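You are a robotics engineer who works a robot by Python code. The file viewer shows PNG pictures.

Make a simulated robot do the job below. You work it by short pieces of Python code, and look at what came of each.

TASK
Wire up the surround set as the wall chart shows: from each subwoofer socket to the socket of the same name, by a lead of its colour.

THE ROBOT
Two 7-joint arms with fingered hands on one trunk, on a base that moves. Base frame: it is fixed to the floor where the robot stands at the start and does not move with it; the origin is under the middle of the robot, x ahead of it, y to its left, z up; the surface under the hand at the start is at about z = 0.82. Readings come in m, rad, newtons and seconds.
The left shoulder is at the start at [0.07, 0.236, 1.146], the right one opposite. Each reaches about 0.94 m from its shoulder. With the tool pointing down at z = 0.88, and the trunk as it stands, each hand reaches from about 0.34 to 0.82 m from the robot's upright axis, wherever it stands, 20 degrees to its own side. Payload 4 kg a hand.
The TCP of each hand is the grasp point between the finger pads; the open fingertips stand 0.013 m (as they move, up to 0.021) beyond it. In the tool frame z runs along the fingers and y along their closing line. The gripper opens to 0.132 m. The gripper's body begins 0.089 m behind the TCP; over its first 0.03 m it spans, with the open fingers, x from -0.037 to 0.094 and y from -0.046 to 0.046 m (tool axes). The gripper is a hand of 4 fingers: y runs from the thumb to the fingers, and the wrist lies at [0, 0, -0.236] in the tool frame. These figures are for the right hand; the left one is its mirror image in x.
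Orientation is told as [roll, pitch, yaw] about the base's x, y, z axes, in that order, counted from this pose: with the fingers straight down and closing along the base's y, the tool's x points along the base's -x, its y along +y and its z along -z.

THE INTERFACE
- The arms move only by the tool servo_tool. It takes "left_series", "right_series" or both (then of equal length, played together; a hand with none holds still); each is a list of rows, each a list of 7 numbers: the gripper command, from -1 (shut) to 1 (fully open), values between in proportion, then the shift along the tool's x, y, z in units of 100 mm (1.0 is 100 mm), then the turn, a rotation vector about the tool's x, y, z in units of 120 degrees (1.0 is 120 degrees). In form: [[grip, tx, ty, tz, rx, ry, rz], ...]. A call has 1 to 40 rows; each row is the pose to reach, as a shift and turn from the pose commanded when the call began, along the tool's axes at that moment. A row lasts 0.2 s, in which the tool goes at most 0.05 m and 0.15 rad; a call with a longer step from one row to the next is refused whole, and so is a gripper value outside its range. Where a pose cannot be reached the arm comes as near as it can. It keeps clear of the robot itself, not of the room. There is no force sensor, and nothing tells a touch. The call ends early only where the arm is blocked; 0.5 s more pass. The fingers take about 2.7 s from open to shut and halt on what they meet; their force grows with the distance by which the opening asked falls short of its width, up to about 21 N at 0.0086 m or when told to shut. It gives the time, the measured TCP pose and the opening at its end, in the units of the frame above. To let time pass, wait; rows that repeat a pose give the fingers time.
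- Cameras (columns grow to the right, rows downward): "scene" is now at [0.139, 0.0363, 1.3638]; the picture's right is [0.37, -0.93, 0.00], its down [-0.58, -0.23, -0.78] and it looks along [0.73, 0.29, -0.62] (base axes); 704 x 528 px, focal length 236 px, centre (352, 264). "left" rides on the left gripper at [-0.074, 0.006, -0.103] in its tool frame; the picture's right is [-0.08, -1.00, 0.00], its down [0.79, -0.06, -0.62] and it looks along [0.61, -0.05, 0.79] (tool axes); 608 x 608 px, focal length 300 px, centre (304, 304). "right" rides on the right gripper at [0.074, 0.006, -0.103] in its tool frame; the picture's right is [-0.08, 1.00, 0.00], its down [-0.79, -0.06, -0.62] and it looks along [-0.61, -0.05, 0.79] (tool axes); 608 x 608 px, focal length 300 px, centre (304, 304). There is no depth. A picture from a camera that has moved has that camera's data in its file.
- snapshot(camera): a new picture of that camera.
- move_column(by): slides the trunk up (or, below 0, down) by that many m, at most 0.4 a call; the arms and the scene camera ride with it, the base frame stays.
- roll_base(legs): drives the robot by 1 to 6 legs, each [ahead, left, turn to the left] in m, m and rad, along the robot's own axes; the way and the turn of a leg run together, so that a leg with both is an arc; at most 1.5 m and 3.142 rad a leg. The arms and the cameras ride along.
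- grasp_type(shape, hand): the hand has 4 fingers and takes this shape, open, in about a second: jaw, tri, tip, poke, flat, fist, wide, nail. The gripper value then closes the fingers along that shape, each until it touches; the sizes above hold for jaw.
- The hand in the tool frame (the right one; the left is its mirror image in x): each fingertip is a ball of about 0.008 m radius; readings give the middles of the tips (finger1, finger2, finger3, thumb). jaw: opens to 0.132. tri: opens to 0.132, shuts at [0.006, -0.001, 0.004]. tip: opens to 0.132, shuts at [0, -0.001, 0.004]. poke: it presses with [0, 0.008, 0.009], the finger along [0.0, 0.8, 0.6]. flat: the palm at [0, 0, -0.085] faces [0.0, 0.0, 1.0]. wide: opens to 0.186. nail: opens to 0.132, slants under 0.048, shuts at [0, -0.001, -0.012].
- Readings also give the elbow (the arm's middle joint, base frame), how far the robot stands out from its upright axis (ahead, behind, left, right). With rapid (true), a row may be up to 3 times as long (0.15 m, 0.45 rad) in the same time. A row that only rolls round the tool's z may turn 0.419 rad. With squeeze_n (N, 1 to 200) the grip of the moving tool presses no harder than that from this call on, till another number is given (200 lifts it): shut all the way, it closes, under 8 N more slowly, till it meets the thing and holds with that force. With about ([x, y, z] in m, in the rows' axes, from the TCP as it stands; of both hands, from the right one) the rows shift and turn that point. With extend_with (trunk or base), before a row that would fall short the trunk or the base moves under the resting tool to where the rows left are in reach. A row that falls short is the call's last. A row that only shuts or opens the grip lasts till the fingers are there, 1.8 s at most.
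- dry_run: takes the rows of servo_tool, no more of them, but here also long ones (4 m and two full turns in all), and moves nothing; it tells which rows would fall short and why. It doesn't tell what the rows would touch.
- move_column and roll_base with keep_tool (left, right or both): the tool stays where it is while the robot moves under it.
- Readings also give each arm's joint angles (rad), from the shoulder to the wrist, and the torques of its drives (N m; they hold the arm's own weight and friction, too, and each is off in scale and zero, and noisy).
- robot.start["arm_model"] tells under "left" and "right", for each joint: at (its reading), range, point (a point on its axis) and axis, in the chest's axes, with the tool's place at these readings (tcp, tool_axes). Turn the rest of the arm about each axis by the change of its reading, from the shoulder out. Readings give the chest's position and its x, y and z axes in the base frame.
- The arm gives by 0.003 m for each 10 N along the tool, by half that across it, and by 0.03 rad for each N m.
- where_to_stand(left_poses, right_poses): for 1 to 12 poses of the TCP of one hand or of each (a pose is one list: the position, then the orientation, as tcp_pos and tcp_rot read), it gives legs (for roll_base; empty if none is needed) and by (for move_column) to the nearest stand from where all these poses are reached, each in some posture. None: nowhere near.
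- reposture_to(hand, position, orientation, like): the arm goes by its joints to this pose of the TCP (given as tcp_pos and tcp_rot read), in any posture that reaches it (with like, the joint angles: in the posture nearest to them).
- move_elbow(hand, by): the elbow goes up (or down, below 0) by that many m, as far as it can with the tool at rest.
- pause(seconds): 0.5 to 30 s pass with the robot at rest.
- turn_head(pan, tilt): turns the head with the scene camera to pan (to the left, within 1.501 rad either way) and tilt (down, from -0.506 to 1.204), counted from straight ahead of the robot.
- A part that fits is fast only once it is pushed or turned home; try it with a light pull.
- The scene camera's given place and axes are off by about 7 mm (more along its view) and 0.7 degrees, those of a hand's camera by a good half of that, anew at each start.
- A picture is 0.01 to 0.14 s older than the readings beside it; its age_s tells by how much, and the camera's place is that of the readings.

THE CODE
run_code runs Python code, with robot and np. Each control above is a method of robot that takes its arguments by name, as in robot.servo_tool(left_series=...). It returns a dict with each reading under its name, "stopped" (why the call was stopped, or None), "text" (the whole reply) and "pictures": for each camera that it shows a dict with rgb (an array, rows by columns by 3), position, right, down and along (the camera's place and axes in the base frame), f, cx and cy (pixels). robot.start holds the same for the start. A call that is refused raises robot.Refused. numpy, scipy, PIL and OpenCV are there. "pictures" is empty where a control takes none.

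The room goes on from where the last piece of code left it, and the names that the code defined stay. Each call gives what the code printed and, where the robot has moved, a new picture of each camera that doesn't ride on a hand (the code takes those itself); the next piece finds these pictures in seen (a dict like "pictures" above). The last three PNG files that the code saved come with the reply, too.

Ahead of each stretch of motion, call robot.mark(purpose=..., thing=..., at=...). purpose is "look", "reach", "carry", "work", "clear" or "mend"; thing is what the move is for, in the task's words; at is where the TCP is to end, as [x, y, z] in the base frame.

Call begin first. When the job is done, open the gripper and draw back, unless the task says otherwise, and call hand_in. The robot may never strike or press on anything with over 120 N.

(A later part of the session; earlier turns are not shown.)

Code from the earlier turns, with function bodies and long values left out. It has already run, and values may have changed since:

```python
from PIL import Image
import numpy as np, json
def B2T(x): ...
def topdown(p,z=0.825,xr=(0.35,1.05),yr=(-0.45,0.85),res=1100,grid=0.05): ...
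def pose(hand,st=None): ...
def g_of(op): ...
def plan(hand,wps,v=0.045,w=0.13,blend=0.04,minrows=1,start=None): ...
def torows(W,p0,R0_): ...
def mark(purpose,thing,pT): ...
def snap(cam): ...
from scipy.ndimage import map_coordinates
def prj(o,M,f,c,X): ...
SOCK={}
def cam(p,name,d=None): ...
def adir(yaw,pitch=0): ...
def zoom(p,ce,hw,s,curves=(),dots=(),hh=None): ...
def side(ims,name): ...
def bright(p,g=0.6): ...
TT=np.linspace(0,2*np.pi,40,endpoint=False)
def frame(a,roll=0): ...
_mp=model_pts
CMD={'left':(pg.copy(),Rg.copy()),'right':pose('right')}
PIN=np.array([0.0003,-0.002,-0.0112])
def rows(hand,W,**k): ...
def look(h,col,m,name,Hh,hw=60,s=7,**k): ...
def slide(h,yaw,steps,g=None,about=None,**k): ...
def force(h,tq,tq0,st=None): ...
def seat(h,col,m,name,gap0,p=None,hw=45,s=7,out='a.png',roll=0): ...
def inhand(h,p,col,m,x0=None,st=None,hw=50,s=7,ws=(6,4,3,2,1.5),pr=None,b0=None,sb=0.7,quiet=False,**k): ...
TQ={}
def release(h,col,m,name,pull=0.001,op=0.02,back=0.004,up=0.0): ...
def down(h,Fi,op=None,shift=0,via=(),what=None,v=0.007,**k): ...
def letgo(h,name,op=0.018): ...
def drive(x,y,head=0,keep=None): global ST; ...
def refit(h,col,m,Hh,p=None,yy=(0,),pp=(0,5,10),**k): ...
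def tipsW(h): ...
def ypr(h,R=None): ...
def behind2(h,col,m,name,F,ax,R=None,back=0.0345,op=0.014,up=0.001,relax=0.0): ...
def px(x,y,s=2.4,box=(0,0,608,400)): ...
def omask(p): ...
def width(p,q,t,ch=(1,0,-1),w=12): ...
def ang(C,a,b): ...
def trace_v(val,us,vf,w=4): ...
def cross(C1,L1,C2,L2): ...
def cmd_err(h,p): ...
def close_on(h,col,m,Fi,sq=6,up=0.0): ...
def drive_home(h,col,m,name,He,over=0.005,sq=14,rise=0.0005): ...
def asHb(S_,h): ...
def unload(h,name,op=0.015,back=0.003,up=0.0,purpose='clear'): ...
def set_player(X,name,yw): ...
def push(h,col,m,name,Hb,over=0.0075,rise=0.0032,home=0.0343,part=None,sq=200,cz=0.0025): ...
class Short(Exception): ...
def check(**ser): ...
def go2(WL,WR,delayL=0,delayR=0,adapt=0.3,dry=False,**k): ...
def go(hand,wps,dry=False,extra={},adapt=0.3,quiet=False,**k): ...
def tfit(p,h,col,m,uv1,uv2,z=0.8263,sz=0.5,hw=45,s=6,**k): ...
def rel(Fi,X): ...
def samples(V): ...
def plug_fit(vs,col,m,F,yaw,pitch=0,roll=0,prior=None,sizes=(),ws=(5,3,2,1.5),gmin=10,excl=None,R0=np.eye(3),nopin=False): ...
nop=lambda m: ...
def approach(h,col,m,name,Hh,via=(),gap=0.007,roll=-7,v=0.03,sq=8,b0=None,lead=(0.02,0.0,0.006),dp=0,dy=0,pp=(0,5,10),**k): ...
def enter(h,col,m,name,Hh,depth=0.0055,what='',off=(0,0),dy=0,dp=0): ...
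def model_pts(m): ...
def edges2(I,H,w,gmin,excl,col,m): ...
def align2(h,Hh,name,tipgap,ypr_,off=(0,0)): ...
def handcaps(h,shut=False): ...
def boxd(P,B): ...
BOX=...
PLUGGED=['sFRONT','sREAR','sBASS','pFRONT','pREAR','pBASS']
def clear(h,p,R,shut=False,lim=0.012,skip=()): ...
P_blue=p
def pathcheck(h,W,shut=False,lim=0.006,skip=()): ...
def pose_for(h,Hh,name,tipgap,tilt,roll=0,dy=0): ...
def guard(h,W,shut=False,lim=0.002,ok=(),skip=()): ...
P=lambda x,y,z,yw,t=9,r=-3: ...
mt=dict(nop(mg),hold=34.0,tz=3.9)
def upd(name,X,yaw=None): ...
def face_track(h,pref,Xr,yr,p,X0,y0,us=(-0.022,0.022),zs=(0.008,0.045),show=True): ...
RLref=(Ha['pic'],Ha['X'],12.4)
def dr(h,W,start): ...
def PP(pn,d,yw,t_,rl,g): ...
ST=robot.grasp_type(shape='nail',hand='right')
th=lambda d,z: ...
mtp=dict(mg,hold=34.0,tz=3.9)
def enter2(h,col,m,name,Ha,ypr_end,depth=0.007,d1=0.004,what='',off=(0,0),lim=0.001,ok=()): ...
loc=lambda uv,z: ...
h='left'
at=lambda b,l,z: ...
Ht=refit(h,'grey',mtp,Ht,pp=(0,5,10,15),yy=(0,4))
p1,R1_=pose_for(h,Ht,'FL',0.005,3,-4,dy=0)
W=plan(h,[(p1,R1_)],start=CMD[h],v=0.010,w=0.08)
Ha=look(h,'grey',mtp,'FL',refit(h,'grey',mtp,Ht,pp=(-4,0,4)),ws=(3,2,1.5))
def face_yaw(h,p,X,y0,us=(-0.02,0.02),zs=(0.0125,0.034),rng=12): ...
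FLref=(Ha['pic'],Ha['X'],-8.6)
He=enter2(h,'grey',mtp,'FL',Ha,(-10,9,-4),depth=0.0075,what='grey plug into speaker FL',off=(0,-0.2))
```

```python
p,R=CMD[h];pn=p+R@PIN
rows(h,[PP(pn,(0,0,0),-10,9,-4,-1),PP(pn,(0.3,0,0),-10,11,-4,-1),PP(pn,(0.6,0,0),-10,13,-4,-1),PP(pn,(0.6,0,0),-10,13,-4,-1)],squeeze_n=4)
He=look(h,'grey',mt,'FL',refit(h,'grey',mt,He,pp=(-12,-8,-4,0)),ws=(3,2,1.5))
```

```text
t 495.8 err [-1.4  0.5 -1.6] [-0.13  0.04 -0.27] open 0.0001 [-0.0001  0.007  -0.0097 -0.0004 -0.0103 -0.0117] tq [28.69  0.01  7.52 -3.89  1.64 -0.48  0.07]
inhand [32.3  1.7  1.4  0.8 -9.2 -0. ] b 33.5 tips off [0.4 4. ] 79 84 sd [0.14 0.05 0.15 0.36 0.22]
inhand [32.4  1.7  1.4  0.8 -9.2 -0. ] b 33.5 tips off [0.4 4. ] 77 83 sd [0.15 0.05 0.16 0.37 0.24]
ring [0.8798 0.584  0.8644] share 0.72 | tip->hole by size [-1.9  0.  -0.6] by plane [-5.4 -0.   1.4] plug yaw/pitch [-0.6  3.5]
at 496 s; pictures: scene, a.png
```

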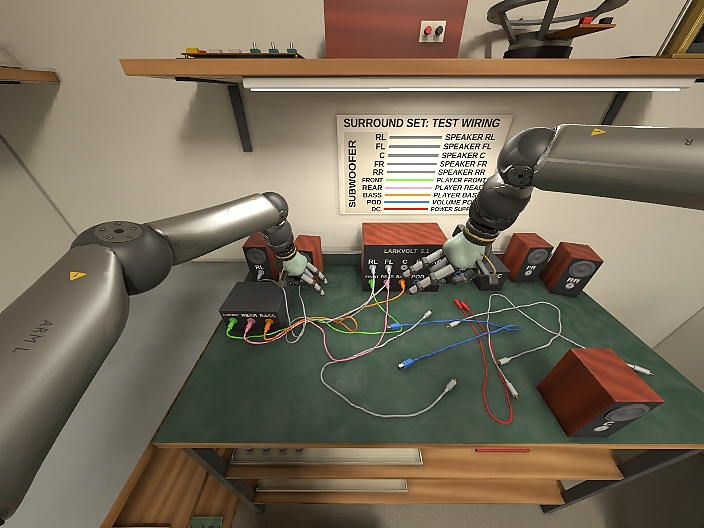

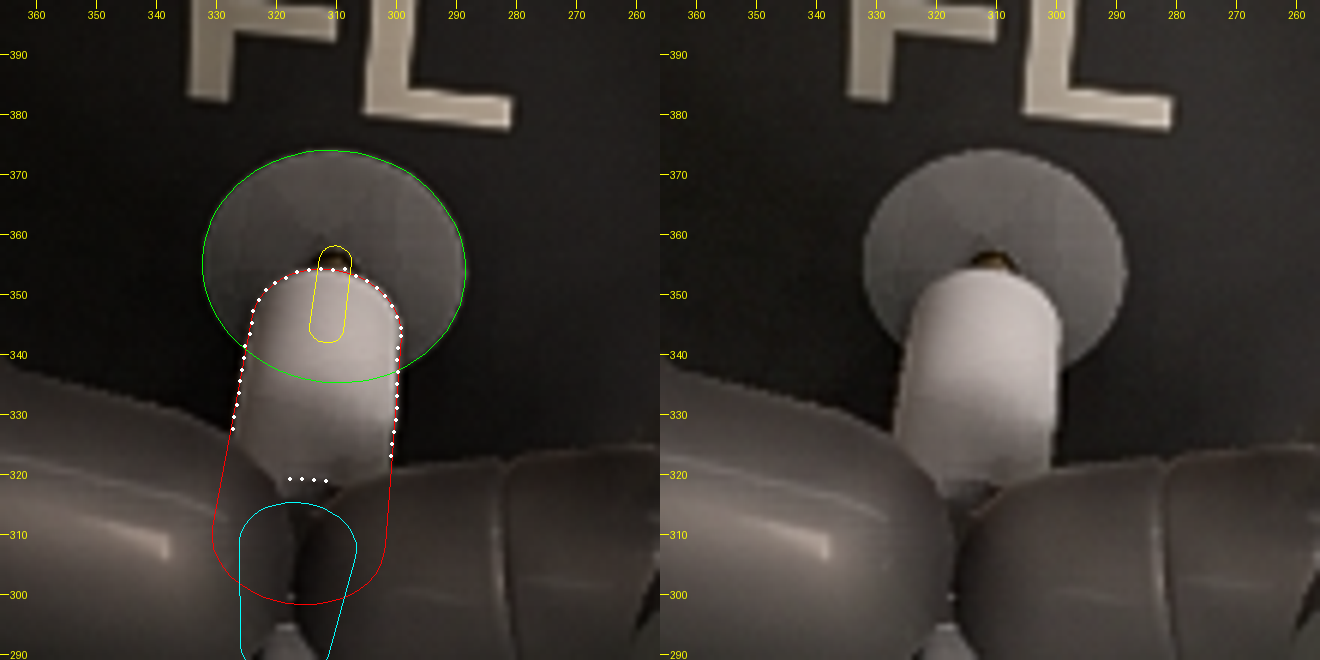

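```python
p,R=CMD[h];pn=p+R@PIN;act=pose(h)[0]+pose(h)[1]@PIN;print(pn,act)
rows(h,[PP(pn,(0.6,-0.1,1.5),-10,12.5,-4,-1),PP(pn,(2.5,-0.4,1.8),-10,12,-4,-1)])
d=adir(-8.6);W=[PP(pn,(d[0]*s,d[1]*s,1.5),-10,12,-4,-1) for s in (5,9,13,17,20)]
q=d*20
for t in (0.2,0.4,0.6,0.8,1.0): W.append(PP(pn,(q[0]+6.0*t,q[1]-21.5*t,1.5),-10+8.6*t,12+1.0*t,-4,-1))
BOX['FLs']=((0.9003,0.566),0,0.1,0.079,0.968);guard(h,W,True);check(left_series=torows(W,*CMD[h]));rows(h,W,squeeze_n=16);print(force(h,ST[h+'_joint torques'],TQ[h]))
X,y_=face_track(h,*FLref,snap(h),np.array([0.899,0.568,0.865]),-1,zs=(0.012,0.04));upd('FL',X,y_)
He=look(h,'grey',mt,'FL',refit(h,'grey',mt,He,pp=(-4,0,4),yy=(-3,0,3)),ws=(3,2,1.5))
```

```text
[0.8408 0.5896 0.8679] [0.8394 0.5901 0.8663]
t 496.6 err [-1.2 -0.   1.8] [-0.21 -0.38 -0.15] open 0.0001 [ 0.      0.0076 -0.009   0.0006 -0.0091 -0.0107] tq [29.09 -0.88  6.57 -4.36  1.7  -0.49 -0.07]
t 499.1 err [-3.2  0.6 -0.1] [-0.07  0.31  0.19] open 0.0001 [ 0.0011  0.0073 -0.0095  0.0006 -0.0091 -0.0107] tq [30.   -0.43  5.13 -4.77  3.16 -0.7  -0.05]
[ 9.2 -5.3  0. ]
face [0.9009 0.5666 0.8652] yaw 0.1 rms 0.15
inhand [ 32.7   3.   -2.3   3.4 -14.7  -0.1] b 35.2 tips off [-0.2  3.9] 49 49 sd [0.21 0.07 0.22 0.55 0.33]
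inhand [ 32.7   3.   -2.3   3.4 -14.7  -0.1] b 35.2 tips off [-0.2  3.9] 50 50 sd [0.21 0.07 0.22 0.55 0.33]
ring [0.9009 0.5666 0.8652] share 0.76 | tip->hole by size [-8.  -0.3  2. ] by plane [-8.  -0.3  2. ] plug yaw/pitch [ 1.8 -2.1]
at 499 s; pictures: scene, b.png, a.png
```

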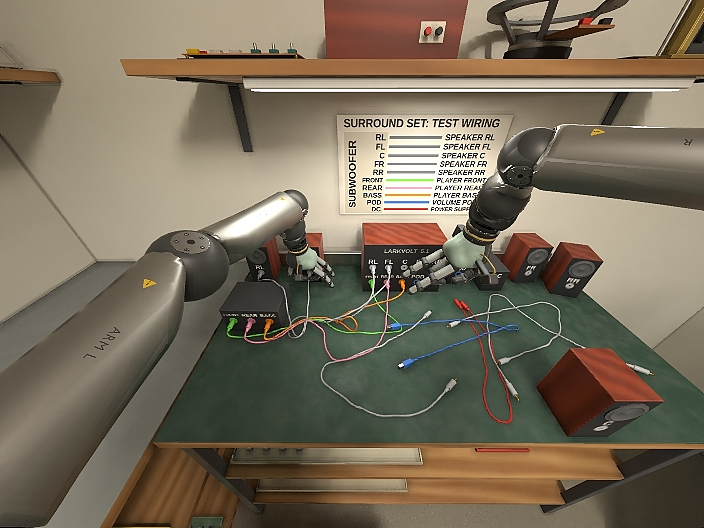

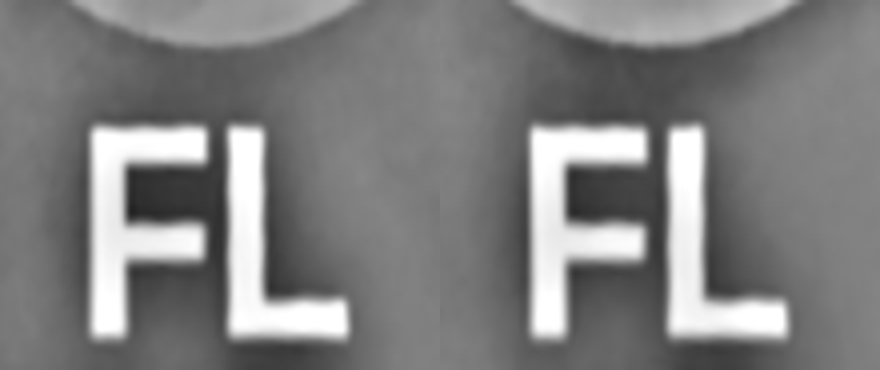

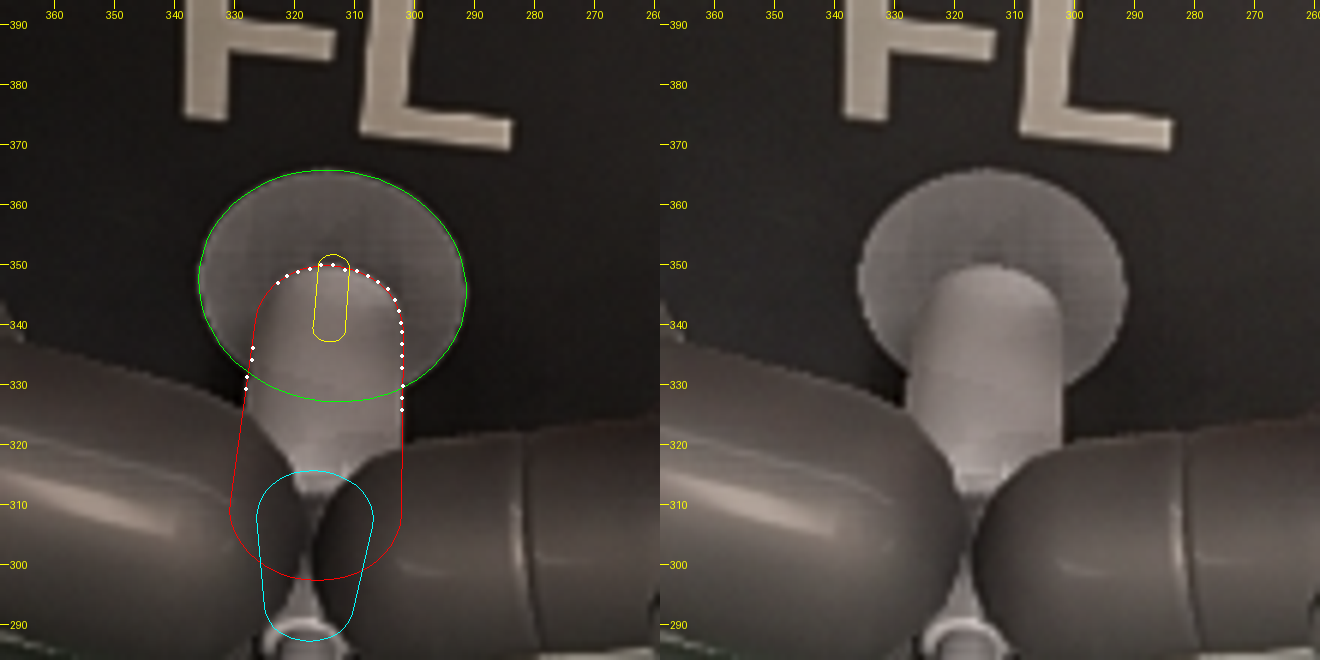

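```python
p,R=CMD[h];pn=p+R@PIN;y0=ypr(h,R)[0]
W=[PP(pn,(dx,0.8,-0.3),y0,t_,-4,-1) for dx,t_ in [(1,13),(3.5,13.3),(6,13.6),(8.2,14)]];check(left_series=torows(W,*CMD[h]))
rows(h,W,squeeze_n=200);print(force(h,ST[h+'_joint torques'],TQ[h]));S_=seat(h,'grey',mt,'FL',0.001,out='b.png')
```

```text
t 500.2 err [-6.7  0.7  1.2] [0.17 0.67 0.29] open 0.0001 [ 0.0011  0.0073 -0.0095 -0.0003 -0.0111 -0.0116] tq [33.29 -0.45  4.78 -7.85  6.86 -1.98 -0.09]
[23.8 -7.2 -0.7]
gap 1.1 mm yaw/pitch [1.2 0.2] 44 49 ring moved [-0.  -0.5  0.6] share 0.72 tips [-32.9  -0.    3.6]
at 500 s; pictures: scene, b.png
```

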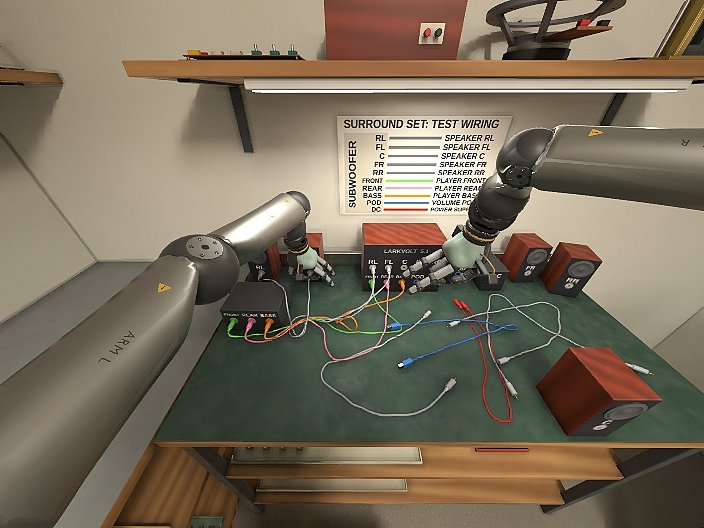

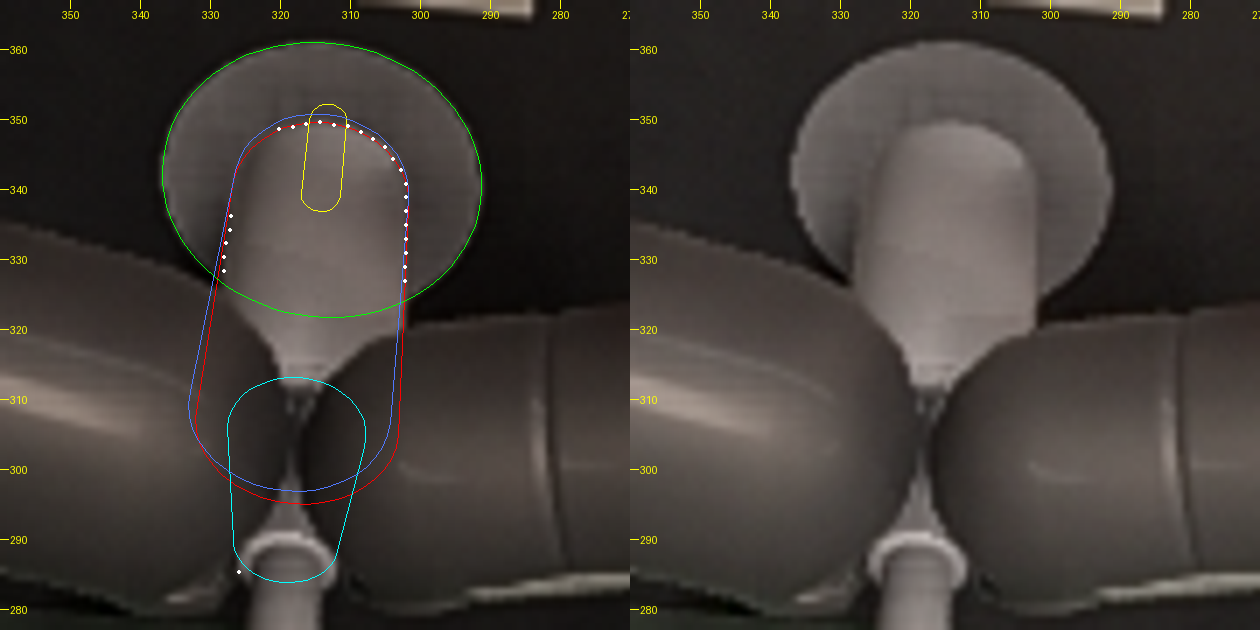

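```python
C=cam(S_['pic'],h);Xu=S_['Xu']
def feats(gap,pt,yw=0):
    ax=adir(yw,pt);piv=Xu+adir(0)*0.004;Fq=piv-ax*(0.004+gap/1000);R_=frame(ax);K=np.c_[np.zeros(40),np.cos(TT),np.sin(TT)]
    f=prj(*C,Fq+np.r_[K*0.00545,K*0.00605-[0.0006,0,0]]@R_.T);t=prj(*C,Fq+(K*0.0029-[0.0362,0,0])@R_.T);r=prj(*C,Fq+(K*0.00605-[0.0257,0,0])@R_.T)
    return np.array([f[:,1].max(),t[:,1].max(),t[:,0].mean(),r[:,1].max()])
for g_,pt in [(0,0),(1,0),(1,2),(2,0),(1,3),(0,3),(2,2),(3,0)]: print(g_,pt,feats(g_,pt).round(1))
I=np.asarray(S_['pic']['rgb']).astype(float).mean(2);print([(v,int(I[v,315:319].mean())) for v in range(284,296)]);print([(v,int(I[v,312:316].mean())) for v in range(346,354)]);print([(v,int(I[v,315:319].mean())) for v in range(308,320)])
```

```text
0 0 [350.7 297.2 321.2 319.7]
1 0 [349.6 295.5 321.4 318.3]
1 2 [349.1 292.6 321.6 315.9]
2 0 [348.6 293.8 321.7 316.8]
1 3 [348.8 291.1 321.7 314.7]
0 3 [349.9 292.9 321.4 316.3]
2 2 [347.9 290.8 321.9 314.3]
3 0 [347.5 292.1 321.9 315.4]
[(284, 97), (285, 90), (286, 94), (287, 84), (288, 95), (289, 151), (290, 140), (291, 94), (292, 79), (293, 72), (294, 58), (295, 56)]
[(346, 106), (347, 107), (348, 109), (349, 82), (350, 60), (351, 64), (352, 69), (353, 65)]
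[(308, 50), (309, 48), (310, 46), (311, 68), (312, 118), (313, 129), (314, 123), (315, 141), (316, 131), (317, 126), (318, 125), (319, 123)]
at 500 s; pictures: none, as the robot has not moved
```

```python
slide(h,0,[(-1.5,0.8,1.0),(-1.5,1.6,2.2),(-0.5,1.6,2.2)]);print(force(h,ST[h+'_joint torques'],TQ[h]));S_=seat(h,'grey',mt,'FL',0.001,out='b.png')
C=cam(S_['pic'],h);Xu=S_['Xu'];print(feats(0,0).round(1));I=np.asarray(S_['pic']['rgb']).astype(float).mean(2);print([(v,int(I[v,315:319].mean())) for v in range(284,298)]);print([(v,int(I[v,311:315].mean())) for v in range(342,354)])
```

```text
t 501.1 err [-5.9 -0.8 -1.7] [0.17 0.67 0.17] open 0.0001 [ 0.0011  0.0073 -0.0095 -0.0001 -0.0096 -0.0112] tq [33.54  0.63  3.95 -7.94  5.6  -2.02 -0.06]
[19.5 -4.5  1.2]
gap 0.8 mm yaw/pitch [0.9 0. ] 46 47 ring moved [ 0.3 -0.  -0.3] share 0.69 tips [-32.8  -0.4   4. ]
[349.7 296.1 320.3 318.7]
[(284, 103), (285, 101), (286, 103), (287, 94), (288, 102), (289, 154), (290, 177), (291, 100), (292, 89), (293, 80), (294, 71), (295, 64), (296, 59), (297, 53)]
[(342, 107), (343, 113), (344, 115), (345, 122), (346, 124), (347, 129), (348, 110), (349, 64), (350, 73), (351, 76), (352, 77), (353, 77)]
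at 501 s; pictures: scene, b.png
```

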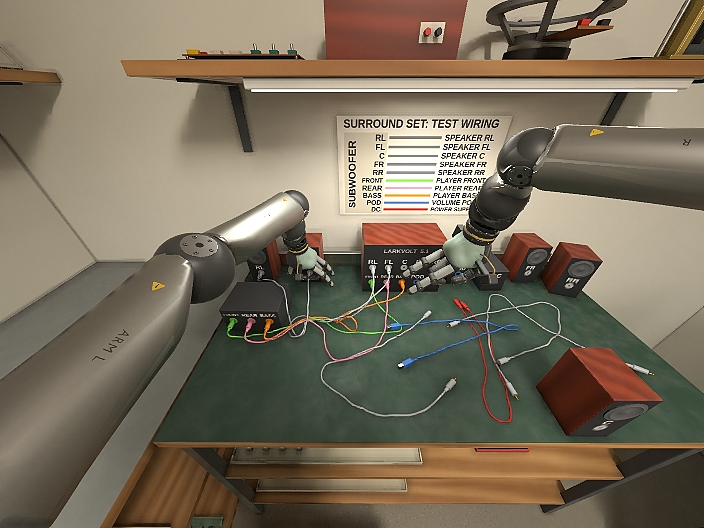

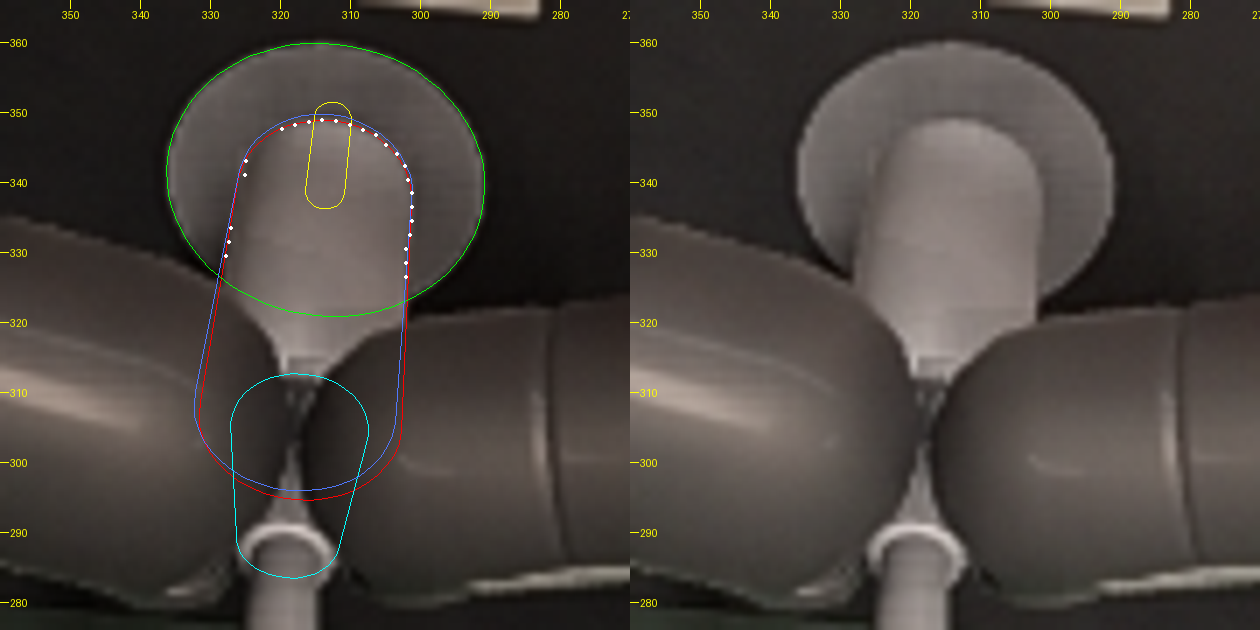

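```python
import inspect
h='left'
S_=seat(h,'grey',mt,'FL',0.0005,out='a.png')
print(force(h,ST[h+'_joint torques'],TQ[h]),cmd_err(h,S_['pic'])*1000)
ps=snap('scene');Image.fromarray(np.asarray(ps['rgb']).astype(np.uint8)).resize((1408,1056),Image.BICUBIC).save('b.png')
Image.fromarray(np.asarray(S_['pic']['rgb']).astype(np.uint8)).rotate(180).resize((912,912),Image.BICUBIC).save('c.png')
```

```text
gap 0.8 mm yaw/pitch [0.8 0. ] 45 46 ring moved [ 0.3 -0.  -0.3] share 0.69 tips [-32.8  -0.4   4. ]
[19.5 -4.5  1.2] [6.6556 0.5571 1.912 ]
at 501 s; pictures: a.png, b.png, c.png
```

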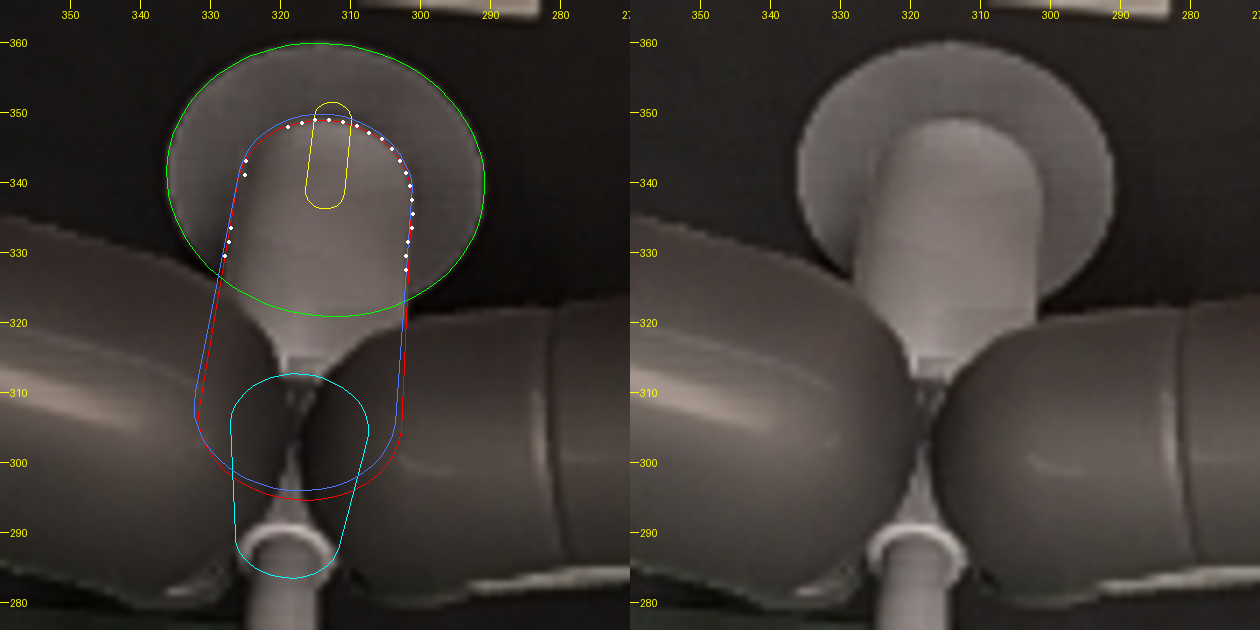

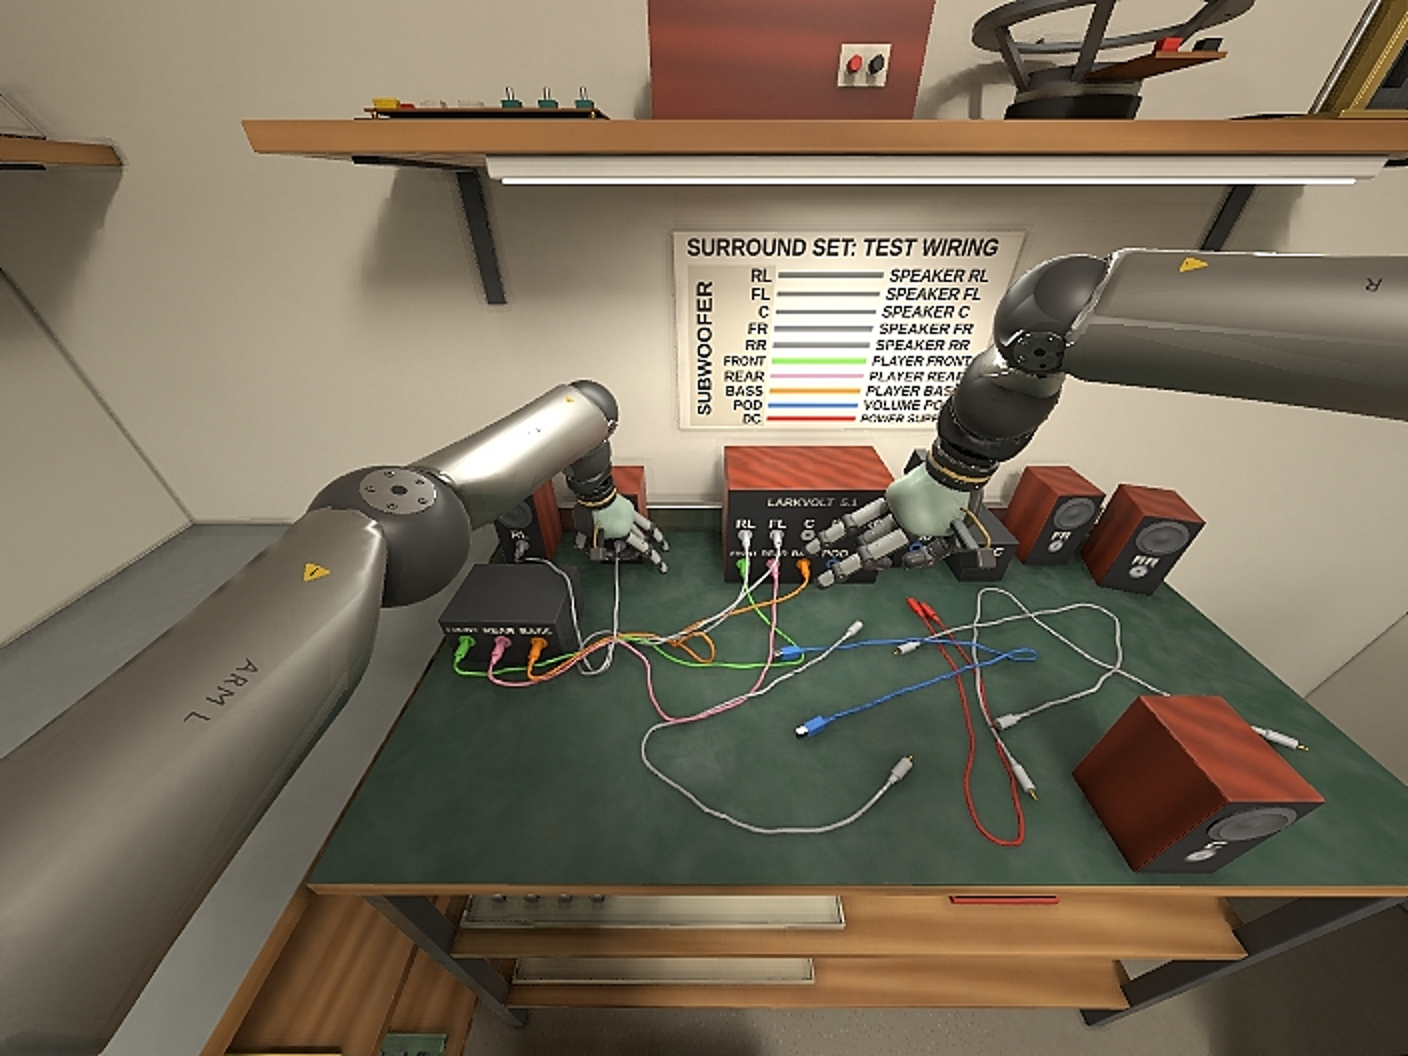

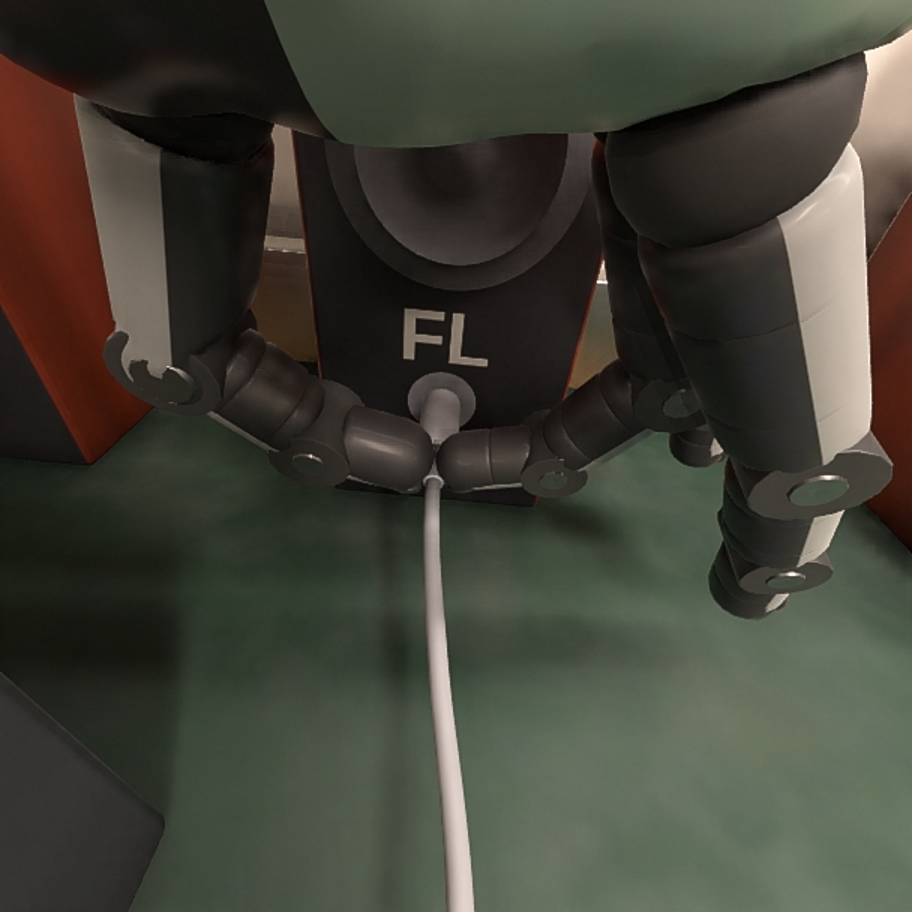

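```python
h='left'
mark('work','grey plug into speaker FL',CMD[h][0]+[0.001,0.001,0.0025])
slide(h,0,[(0.3,0.5,1.3),(1.0,1.0,2.6)],squeeze_n=200)
print(force(h,ST[h+'_joint torques'],TQ[h]))
S_=seat(h,'grey',mt,'FL',0.0005,out='a.png');print(cmd_err(h,S_['pic'])*1000)
```

```text
t 501.7 err [-6.8 -1.  -2.2] [0.11 0.79 0.05] open 0.0001 [ 0.0011  0.0073 -0.0095 -0.0001 -0.0096 -0.0112] tq [36.44  1.64  3.21 -9.66  5.92 -2.6  -0.11]
[21.2 -2.7  4.8]
gap -0.3 mm yaw/pitch [-0.7 -0. ] 44 44 ring moved [ 0.3  0.7 -0.9] share 0.62 tips [-32.5   0.2   5.8]
[7.3779 0.236  3.2547]
at 502 s; pictures: scene, a.png
```

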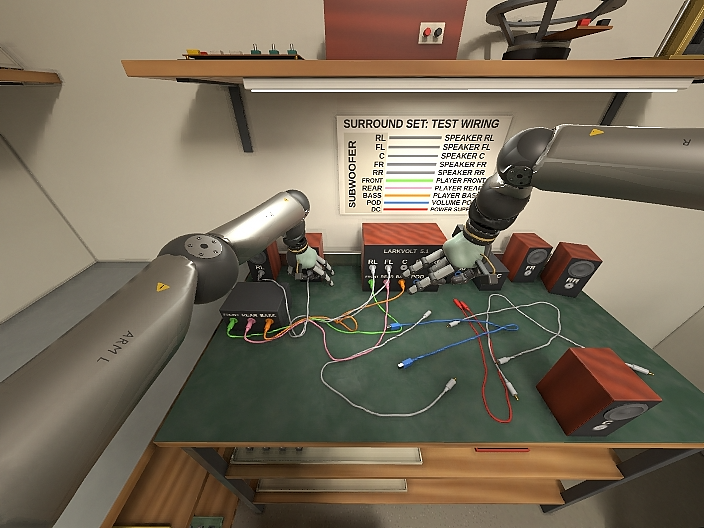

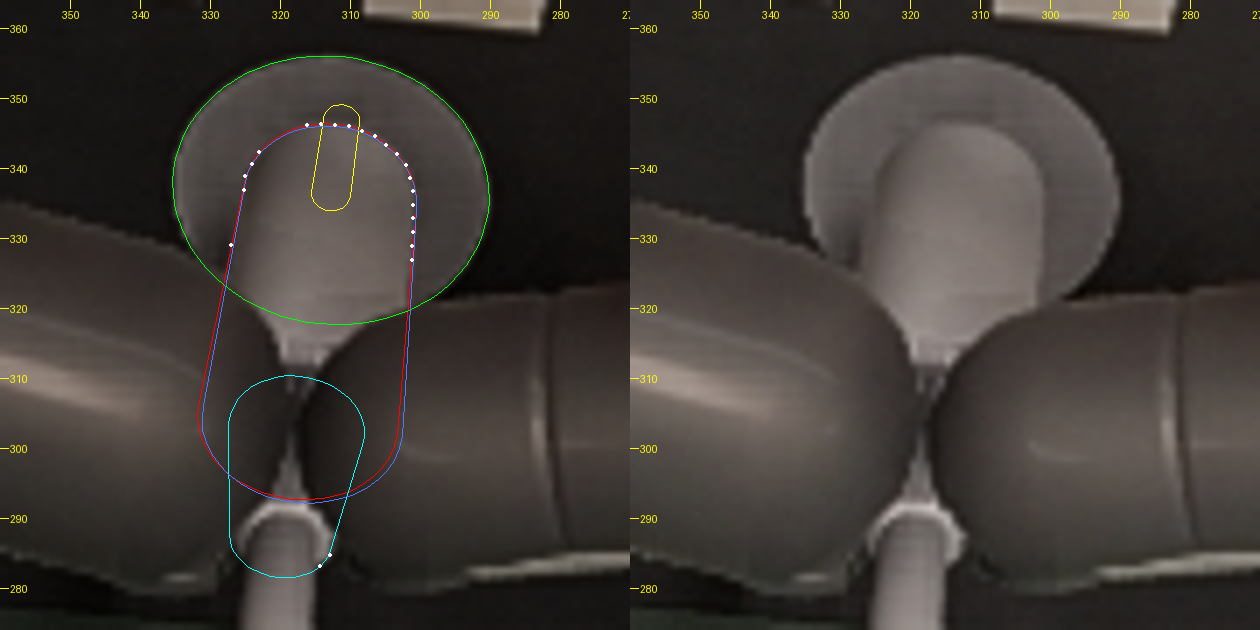

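```python
h='left'
p,R=CMD[h];a=adir(0)
q=p+[-0.0082,-0.0003,-0.0032]
mark('work','light pull on the plug in speaker FL',q)
rows(h,[(p+[-0.0045,0,-0.0017],R,-1),(q,R,-1)]);print('pull',force(h,ST[h+'_joint torques'],TQ[h]))
mark('clear','plug in speaker FL',q+[-0.004,0,0.013])
rows(h,[(q,R,g_of(0.015)),(q+[-0.004,0,0.013],R,g_of(0.015))])
S_=seat(h,'grey',mt,'FL',0.0,out='b.png')
```

```text
t 502.6 err [ 0.9 -1.1  0.7] [ 0.11  0.04 -0.13] open 0.0001 [ 0.0011  0.0073 -0.0095 -0.0001 -0.0096 -0.0112] tq [26.24 -0.05  4.25 -2.71 -0.16  0.2   0.03]
pull [-2.6 -2.5 -0.5]
t 504.2 err [-2.5 -0.5 -0.9] [ 0.11  0.1  -0.07] open 0.0153 [-0.0002  0.0159 -0.0111  0.0004 -0.0173 -0.0132] tq [26.43 -0.54  4.73 -3.66  0.5   0.02 -0.04]
gap 0.2 mm yaw/pitch [-0.7  0. ] 134 145 ring moved [ 0.1  1.1 -0.9] share 0.65 tips [-40.4   0.9  19.1]
at 504 s; pictures: scene, b.png
```

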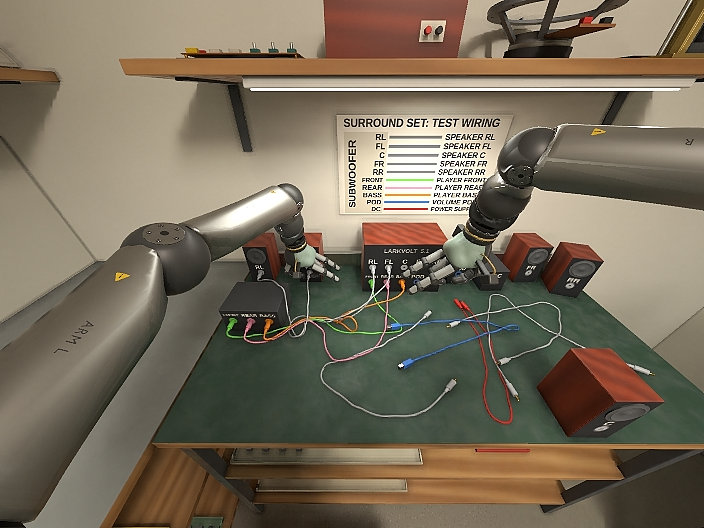

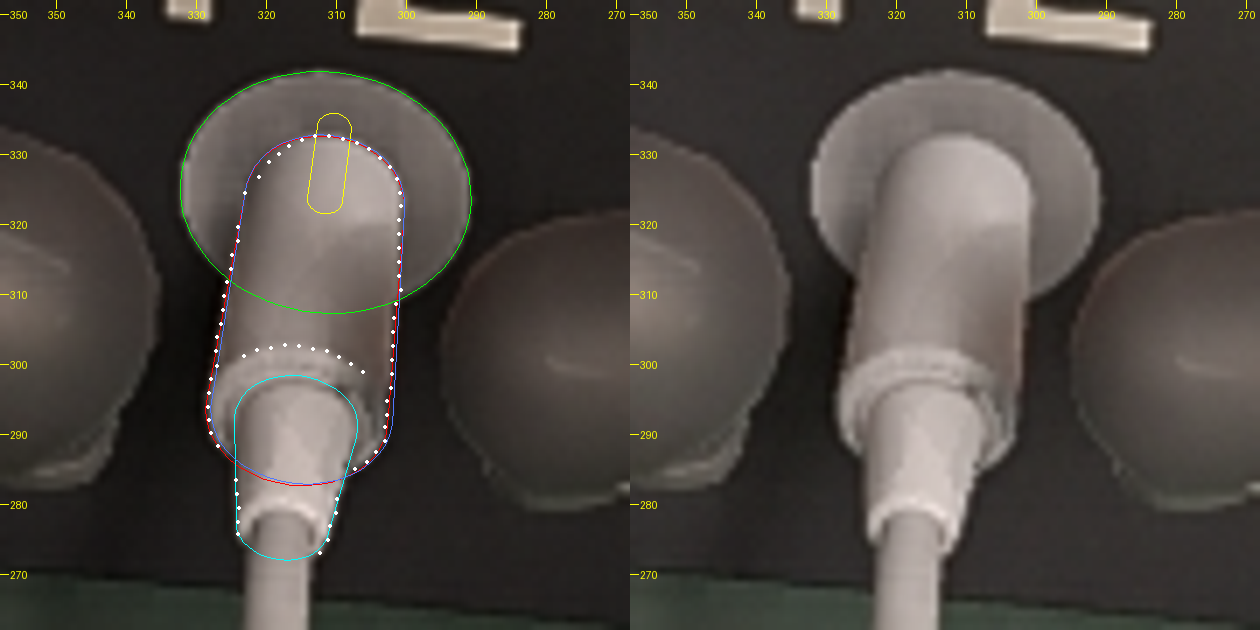

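```python
PLUGGED.append('FL');upd('FL',S_['X'],0)
pr=snap('right');Image.fromarray(bright(pr,0.7)['rgb']).rotate(180).resize((1216,1216),Image.BICUBIC).save('a.png')
ps=snap('scene');topdown(ps,xr=(0.40,0.95),yr=(-0.35,0.55),res=1500).save('b.png')
print(type(P_blue), pose('right')[0], ypr('right'))
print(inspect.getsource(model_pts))
```

```text
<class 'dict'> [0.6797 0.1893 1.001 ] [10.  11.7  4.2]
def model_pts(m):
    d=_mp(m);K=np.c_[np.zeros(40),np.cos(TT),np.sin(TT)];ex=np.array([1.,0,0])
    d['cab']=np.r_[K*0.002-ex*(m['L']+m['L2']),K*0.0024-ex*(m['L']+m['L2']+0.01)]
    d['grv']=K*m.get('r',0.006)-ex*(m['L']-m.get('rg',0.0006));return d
at 504 s; pictures: a.png, b.png
```

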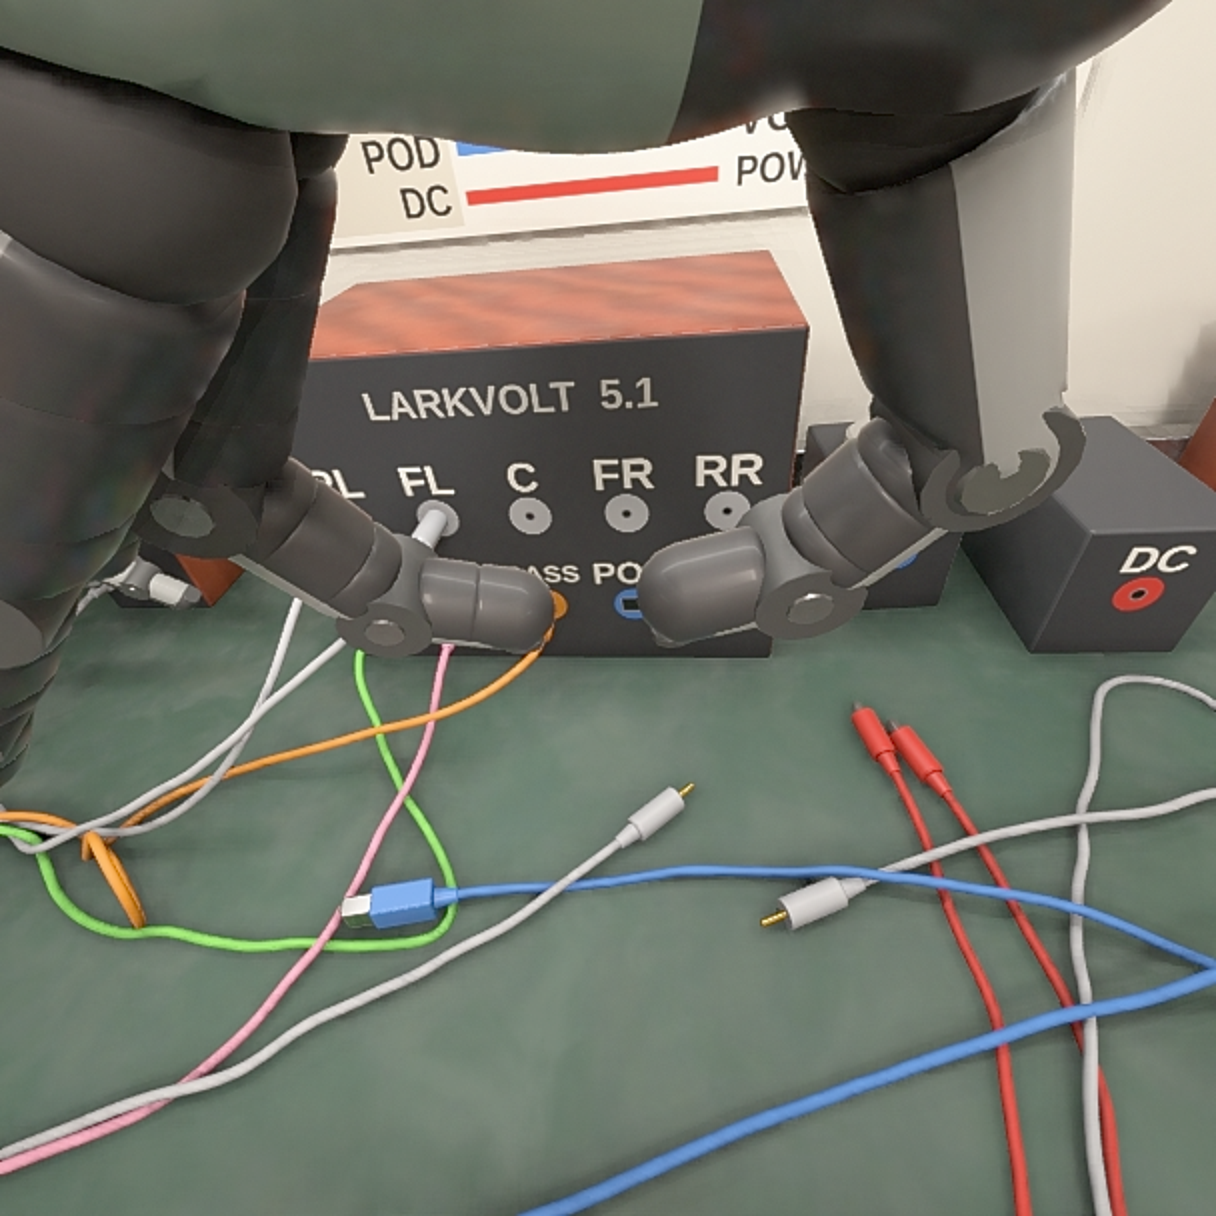

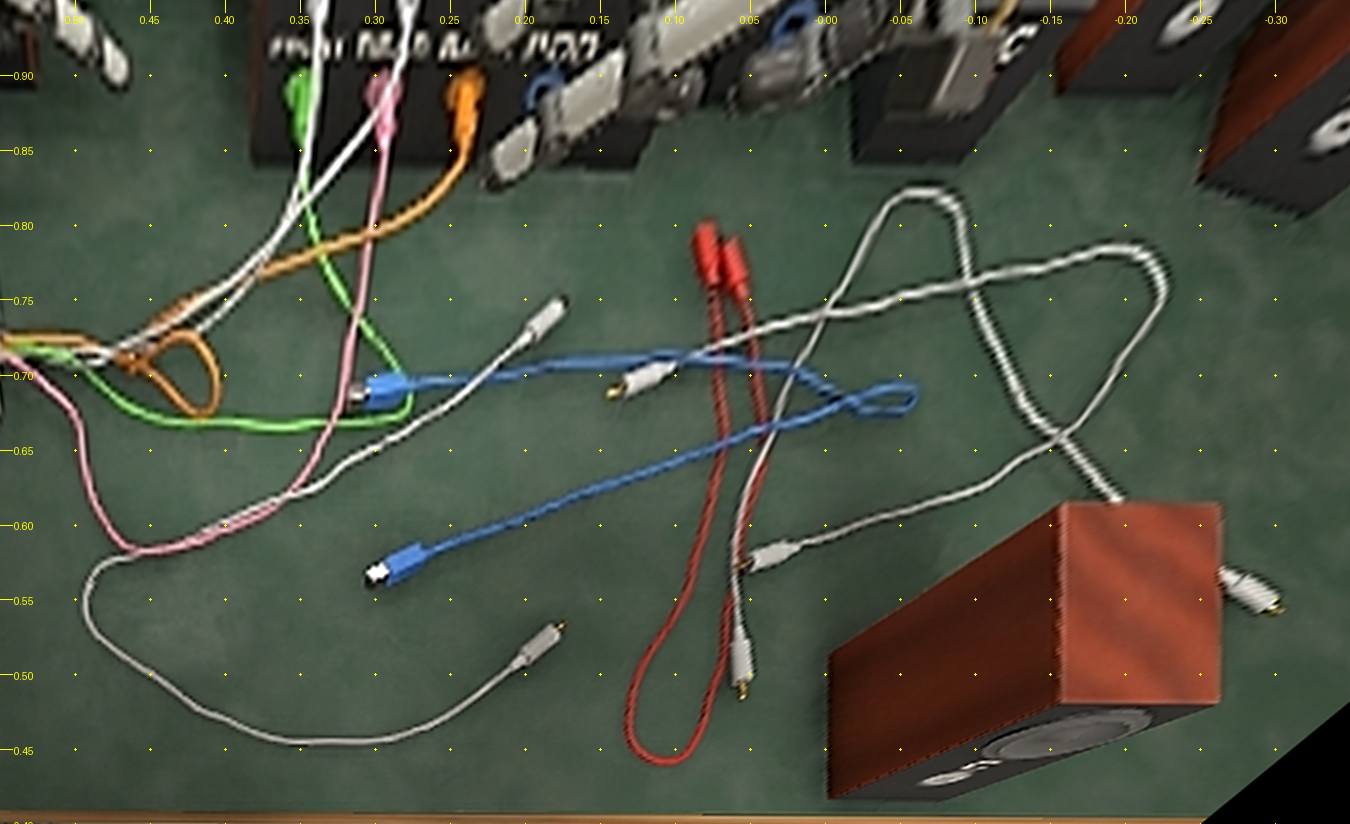

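```python
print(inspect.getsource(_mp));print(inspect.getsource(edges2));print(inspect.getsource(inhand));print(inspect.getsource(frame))
print(P_blue.keys())
side([zoom(bright(pr,0.8),(410,157),40,8)],'a.png')
```

```text
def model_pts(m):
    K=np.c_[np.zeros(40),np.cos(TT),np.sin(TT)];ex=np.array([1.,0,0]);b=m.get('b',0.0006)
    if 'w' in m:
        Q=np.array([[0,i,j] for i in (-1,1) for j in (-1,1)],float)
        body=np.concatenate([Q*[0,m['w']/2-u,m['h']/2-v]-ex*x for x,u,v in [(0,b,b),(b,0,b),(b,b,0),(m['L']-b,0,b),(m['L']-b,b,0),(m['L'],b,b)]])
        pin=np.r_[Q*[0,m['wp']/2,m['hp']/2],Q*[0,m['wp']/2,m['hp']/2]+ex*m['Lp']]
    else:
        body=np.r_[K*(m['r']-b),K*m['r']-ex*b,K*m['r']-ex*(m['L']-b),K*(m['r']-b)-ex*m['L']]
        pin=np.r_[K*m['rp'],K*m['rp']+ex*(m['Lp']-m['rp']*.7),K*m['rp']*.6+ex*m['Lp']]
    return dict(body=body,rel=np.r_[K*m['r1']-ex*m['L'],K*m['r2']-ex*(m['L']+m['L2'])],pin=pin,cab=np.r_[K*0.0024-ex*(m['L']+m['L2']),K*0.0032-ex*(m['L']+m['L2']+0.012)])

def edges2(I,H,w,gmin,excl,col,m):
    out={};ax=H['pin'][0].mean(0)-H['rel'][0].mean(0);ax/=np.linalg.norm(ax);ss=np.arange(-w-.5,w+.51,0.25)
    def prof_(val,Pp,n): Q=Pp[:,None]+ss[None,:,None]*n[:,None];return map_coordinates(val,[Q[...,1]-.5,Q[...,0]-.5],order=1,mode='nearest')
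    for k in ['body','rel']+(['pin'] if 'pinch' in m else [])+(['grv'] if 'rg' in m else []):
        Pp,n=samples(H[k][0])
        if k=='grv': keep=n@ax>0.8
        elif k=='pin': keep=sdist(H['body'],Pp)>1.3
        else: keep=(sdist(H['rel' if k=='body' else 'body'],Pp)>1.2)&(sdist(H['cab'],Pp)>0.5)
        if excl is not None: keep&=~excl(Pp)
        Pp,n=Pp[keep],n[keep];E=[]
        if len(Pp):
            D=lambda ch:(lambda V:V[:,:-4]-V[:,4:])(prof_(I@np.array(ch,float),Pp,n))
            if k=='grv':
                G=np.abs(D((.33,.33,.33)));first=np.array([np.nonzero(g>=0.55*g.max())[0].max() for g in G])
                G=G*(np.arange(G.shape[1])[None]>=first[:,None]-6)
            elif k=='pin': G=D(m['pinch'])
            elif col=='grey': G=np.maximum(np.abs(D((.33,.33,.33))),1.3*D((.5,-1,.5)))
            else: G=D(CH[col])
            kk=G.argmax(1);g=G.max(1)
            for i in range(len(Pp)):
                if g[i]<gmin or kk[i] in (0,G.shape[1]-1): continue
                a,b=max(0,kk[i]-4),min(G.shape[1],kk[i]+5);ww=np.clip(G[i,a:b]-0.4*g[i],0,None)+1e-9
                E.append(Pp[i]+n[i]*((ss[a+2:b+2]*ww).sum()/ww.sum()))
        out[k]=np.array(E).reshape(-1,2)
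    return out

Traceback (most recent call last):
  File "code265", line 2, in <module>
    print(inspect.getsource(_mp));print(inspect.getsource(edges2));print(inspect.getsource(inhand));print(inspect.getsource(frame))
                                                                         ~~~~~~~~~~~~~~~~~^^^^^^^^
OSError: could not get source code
at 504 s; pictures: none, as the robot has not moved
```

```python
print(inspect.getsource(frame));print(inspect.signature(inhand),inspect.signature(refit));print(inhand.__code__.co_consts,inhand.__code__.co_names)
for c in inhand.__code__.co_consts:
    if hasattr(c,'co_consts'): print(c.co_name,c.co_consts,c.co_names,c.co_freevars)
print(P_blue.keys())
side([zoom(bright(pr,0.8),(410,157),40,8)],'a.png')
for k,v in P_blue.items():
    print(k,type(v), (list(v.keys()) if isinstance(v,dict) else ''))
```

```text
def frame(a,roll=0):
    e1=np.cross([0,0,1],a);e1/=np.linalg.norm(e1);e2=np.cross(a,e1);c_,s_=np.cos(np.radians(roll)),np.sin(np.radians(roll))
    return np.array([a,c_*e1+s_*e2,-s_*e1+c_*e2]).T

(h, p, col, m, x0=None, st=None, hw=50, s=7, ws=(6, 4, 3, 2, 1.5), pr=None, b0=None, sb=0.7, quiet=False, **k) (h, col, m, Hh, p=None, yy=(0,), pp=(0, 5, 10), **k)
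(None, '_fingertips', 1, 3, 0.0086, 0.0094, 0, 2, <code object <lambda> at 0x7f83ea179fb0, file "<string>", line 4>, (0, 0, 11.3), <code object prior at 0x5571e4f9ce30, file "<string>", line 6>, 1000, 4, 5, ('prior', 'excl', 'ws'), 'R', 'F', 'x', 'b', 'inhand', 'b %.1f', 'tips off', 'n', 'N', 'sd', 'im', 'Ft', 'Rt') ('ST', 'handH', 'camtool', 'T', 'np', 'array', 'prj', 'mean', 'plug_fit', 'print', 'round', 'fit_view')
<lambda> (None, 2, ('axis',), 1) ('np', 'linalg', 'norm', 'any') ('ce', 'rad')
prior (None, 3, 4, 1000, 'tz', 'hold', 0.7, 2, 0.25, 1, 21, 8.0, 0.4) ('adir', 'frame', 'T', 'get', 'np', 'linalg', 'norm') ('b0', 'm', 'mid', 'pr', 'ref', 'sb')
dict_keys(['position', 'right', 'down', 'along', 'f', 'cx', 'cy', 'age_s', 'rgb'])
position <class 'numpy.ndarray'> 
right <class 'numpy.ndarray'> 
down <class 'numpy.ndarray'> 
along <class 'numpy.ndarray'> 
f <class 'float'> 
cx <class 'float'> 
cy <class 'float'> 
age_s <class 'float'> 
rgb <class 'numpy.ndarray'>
at 504 s; pictures: a.png
```

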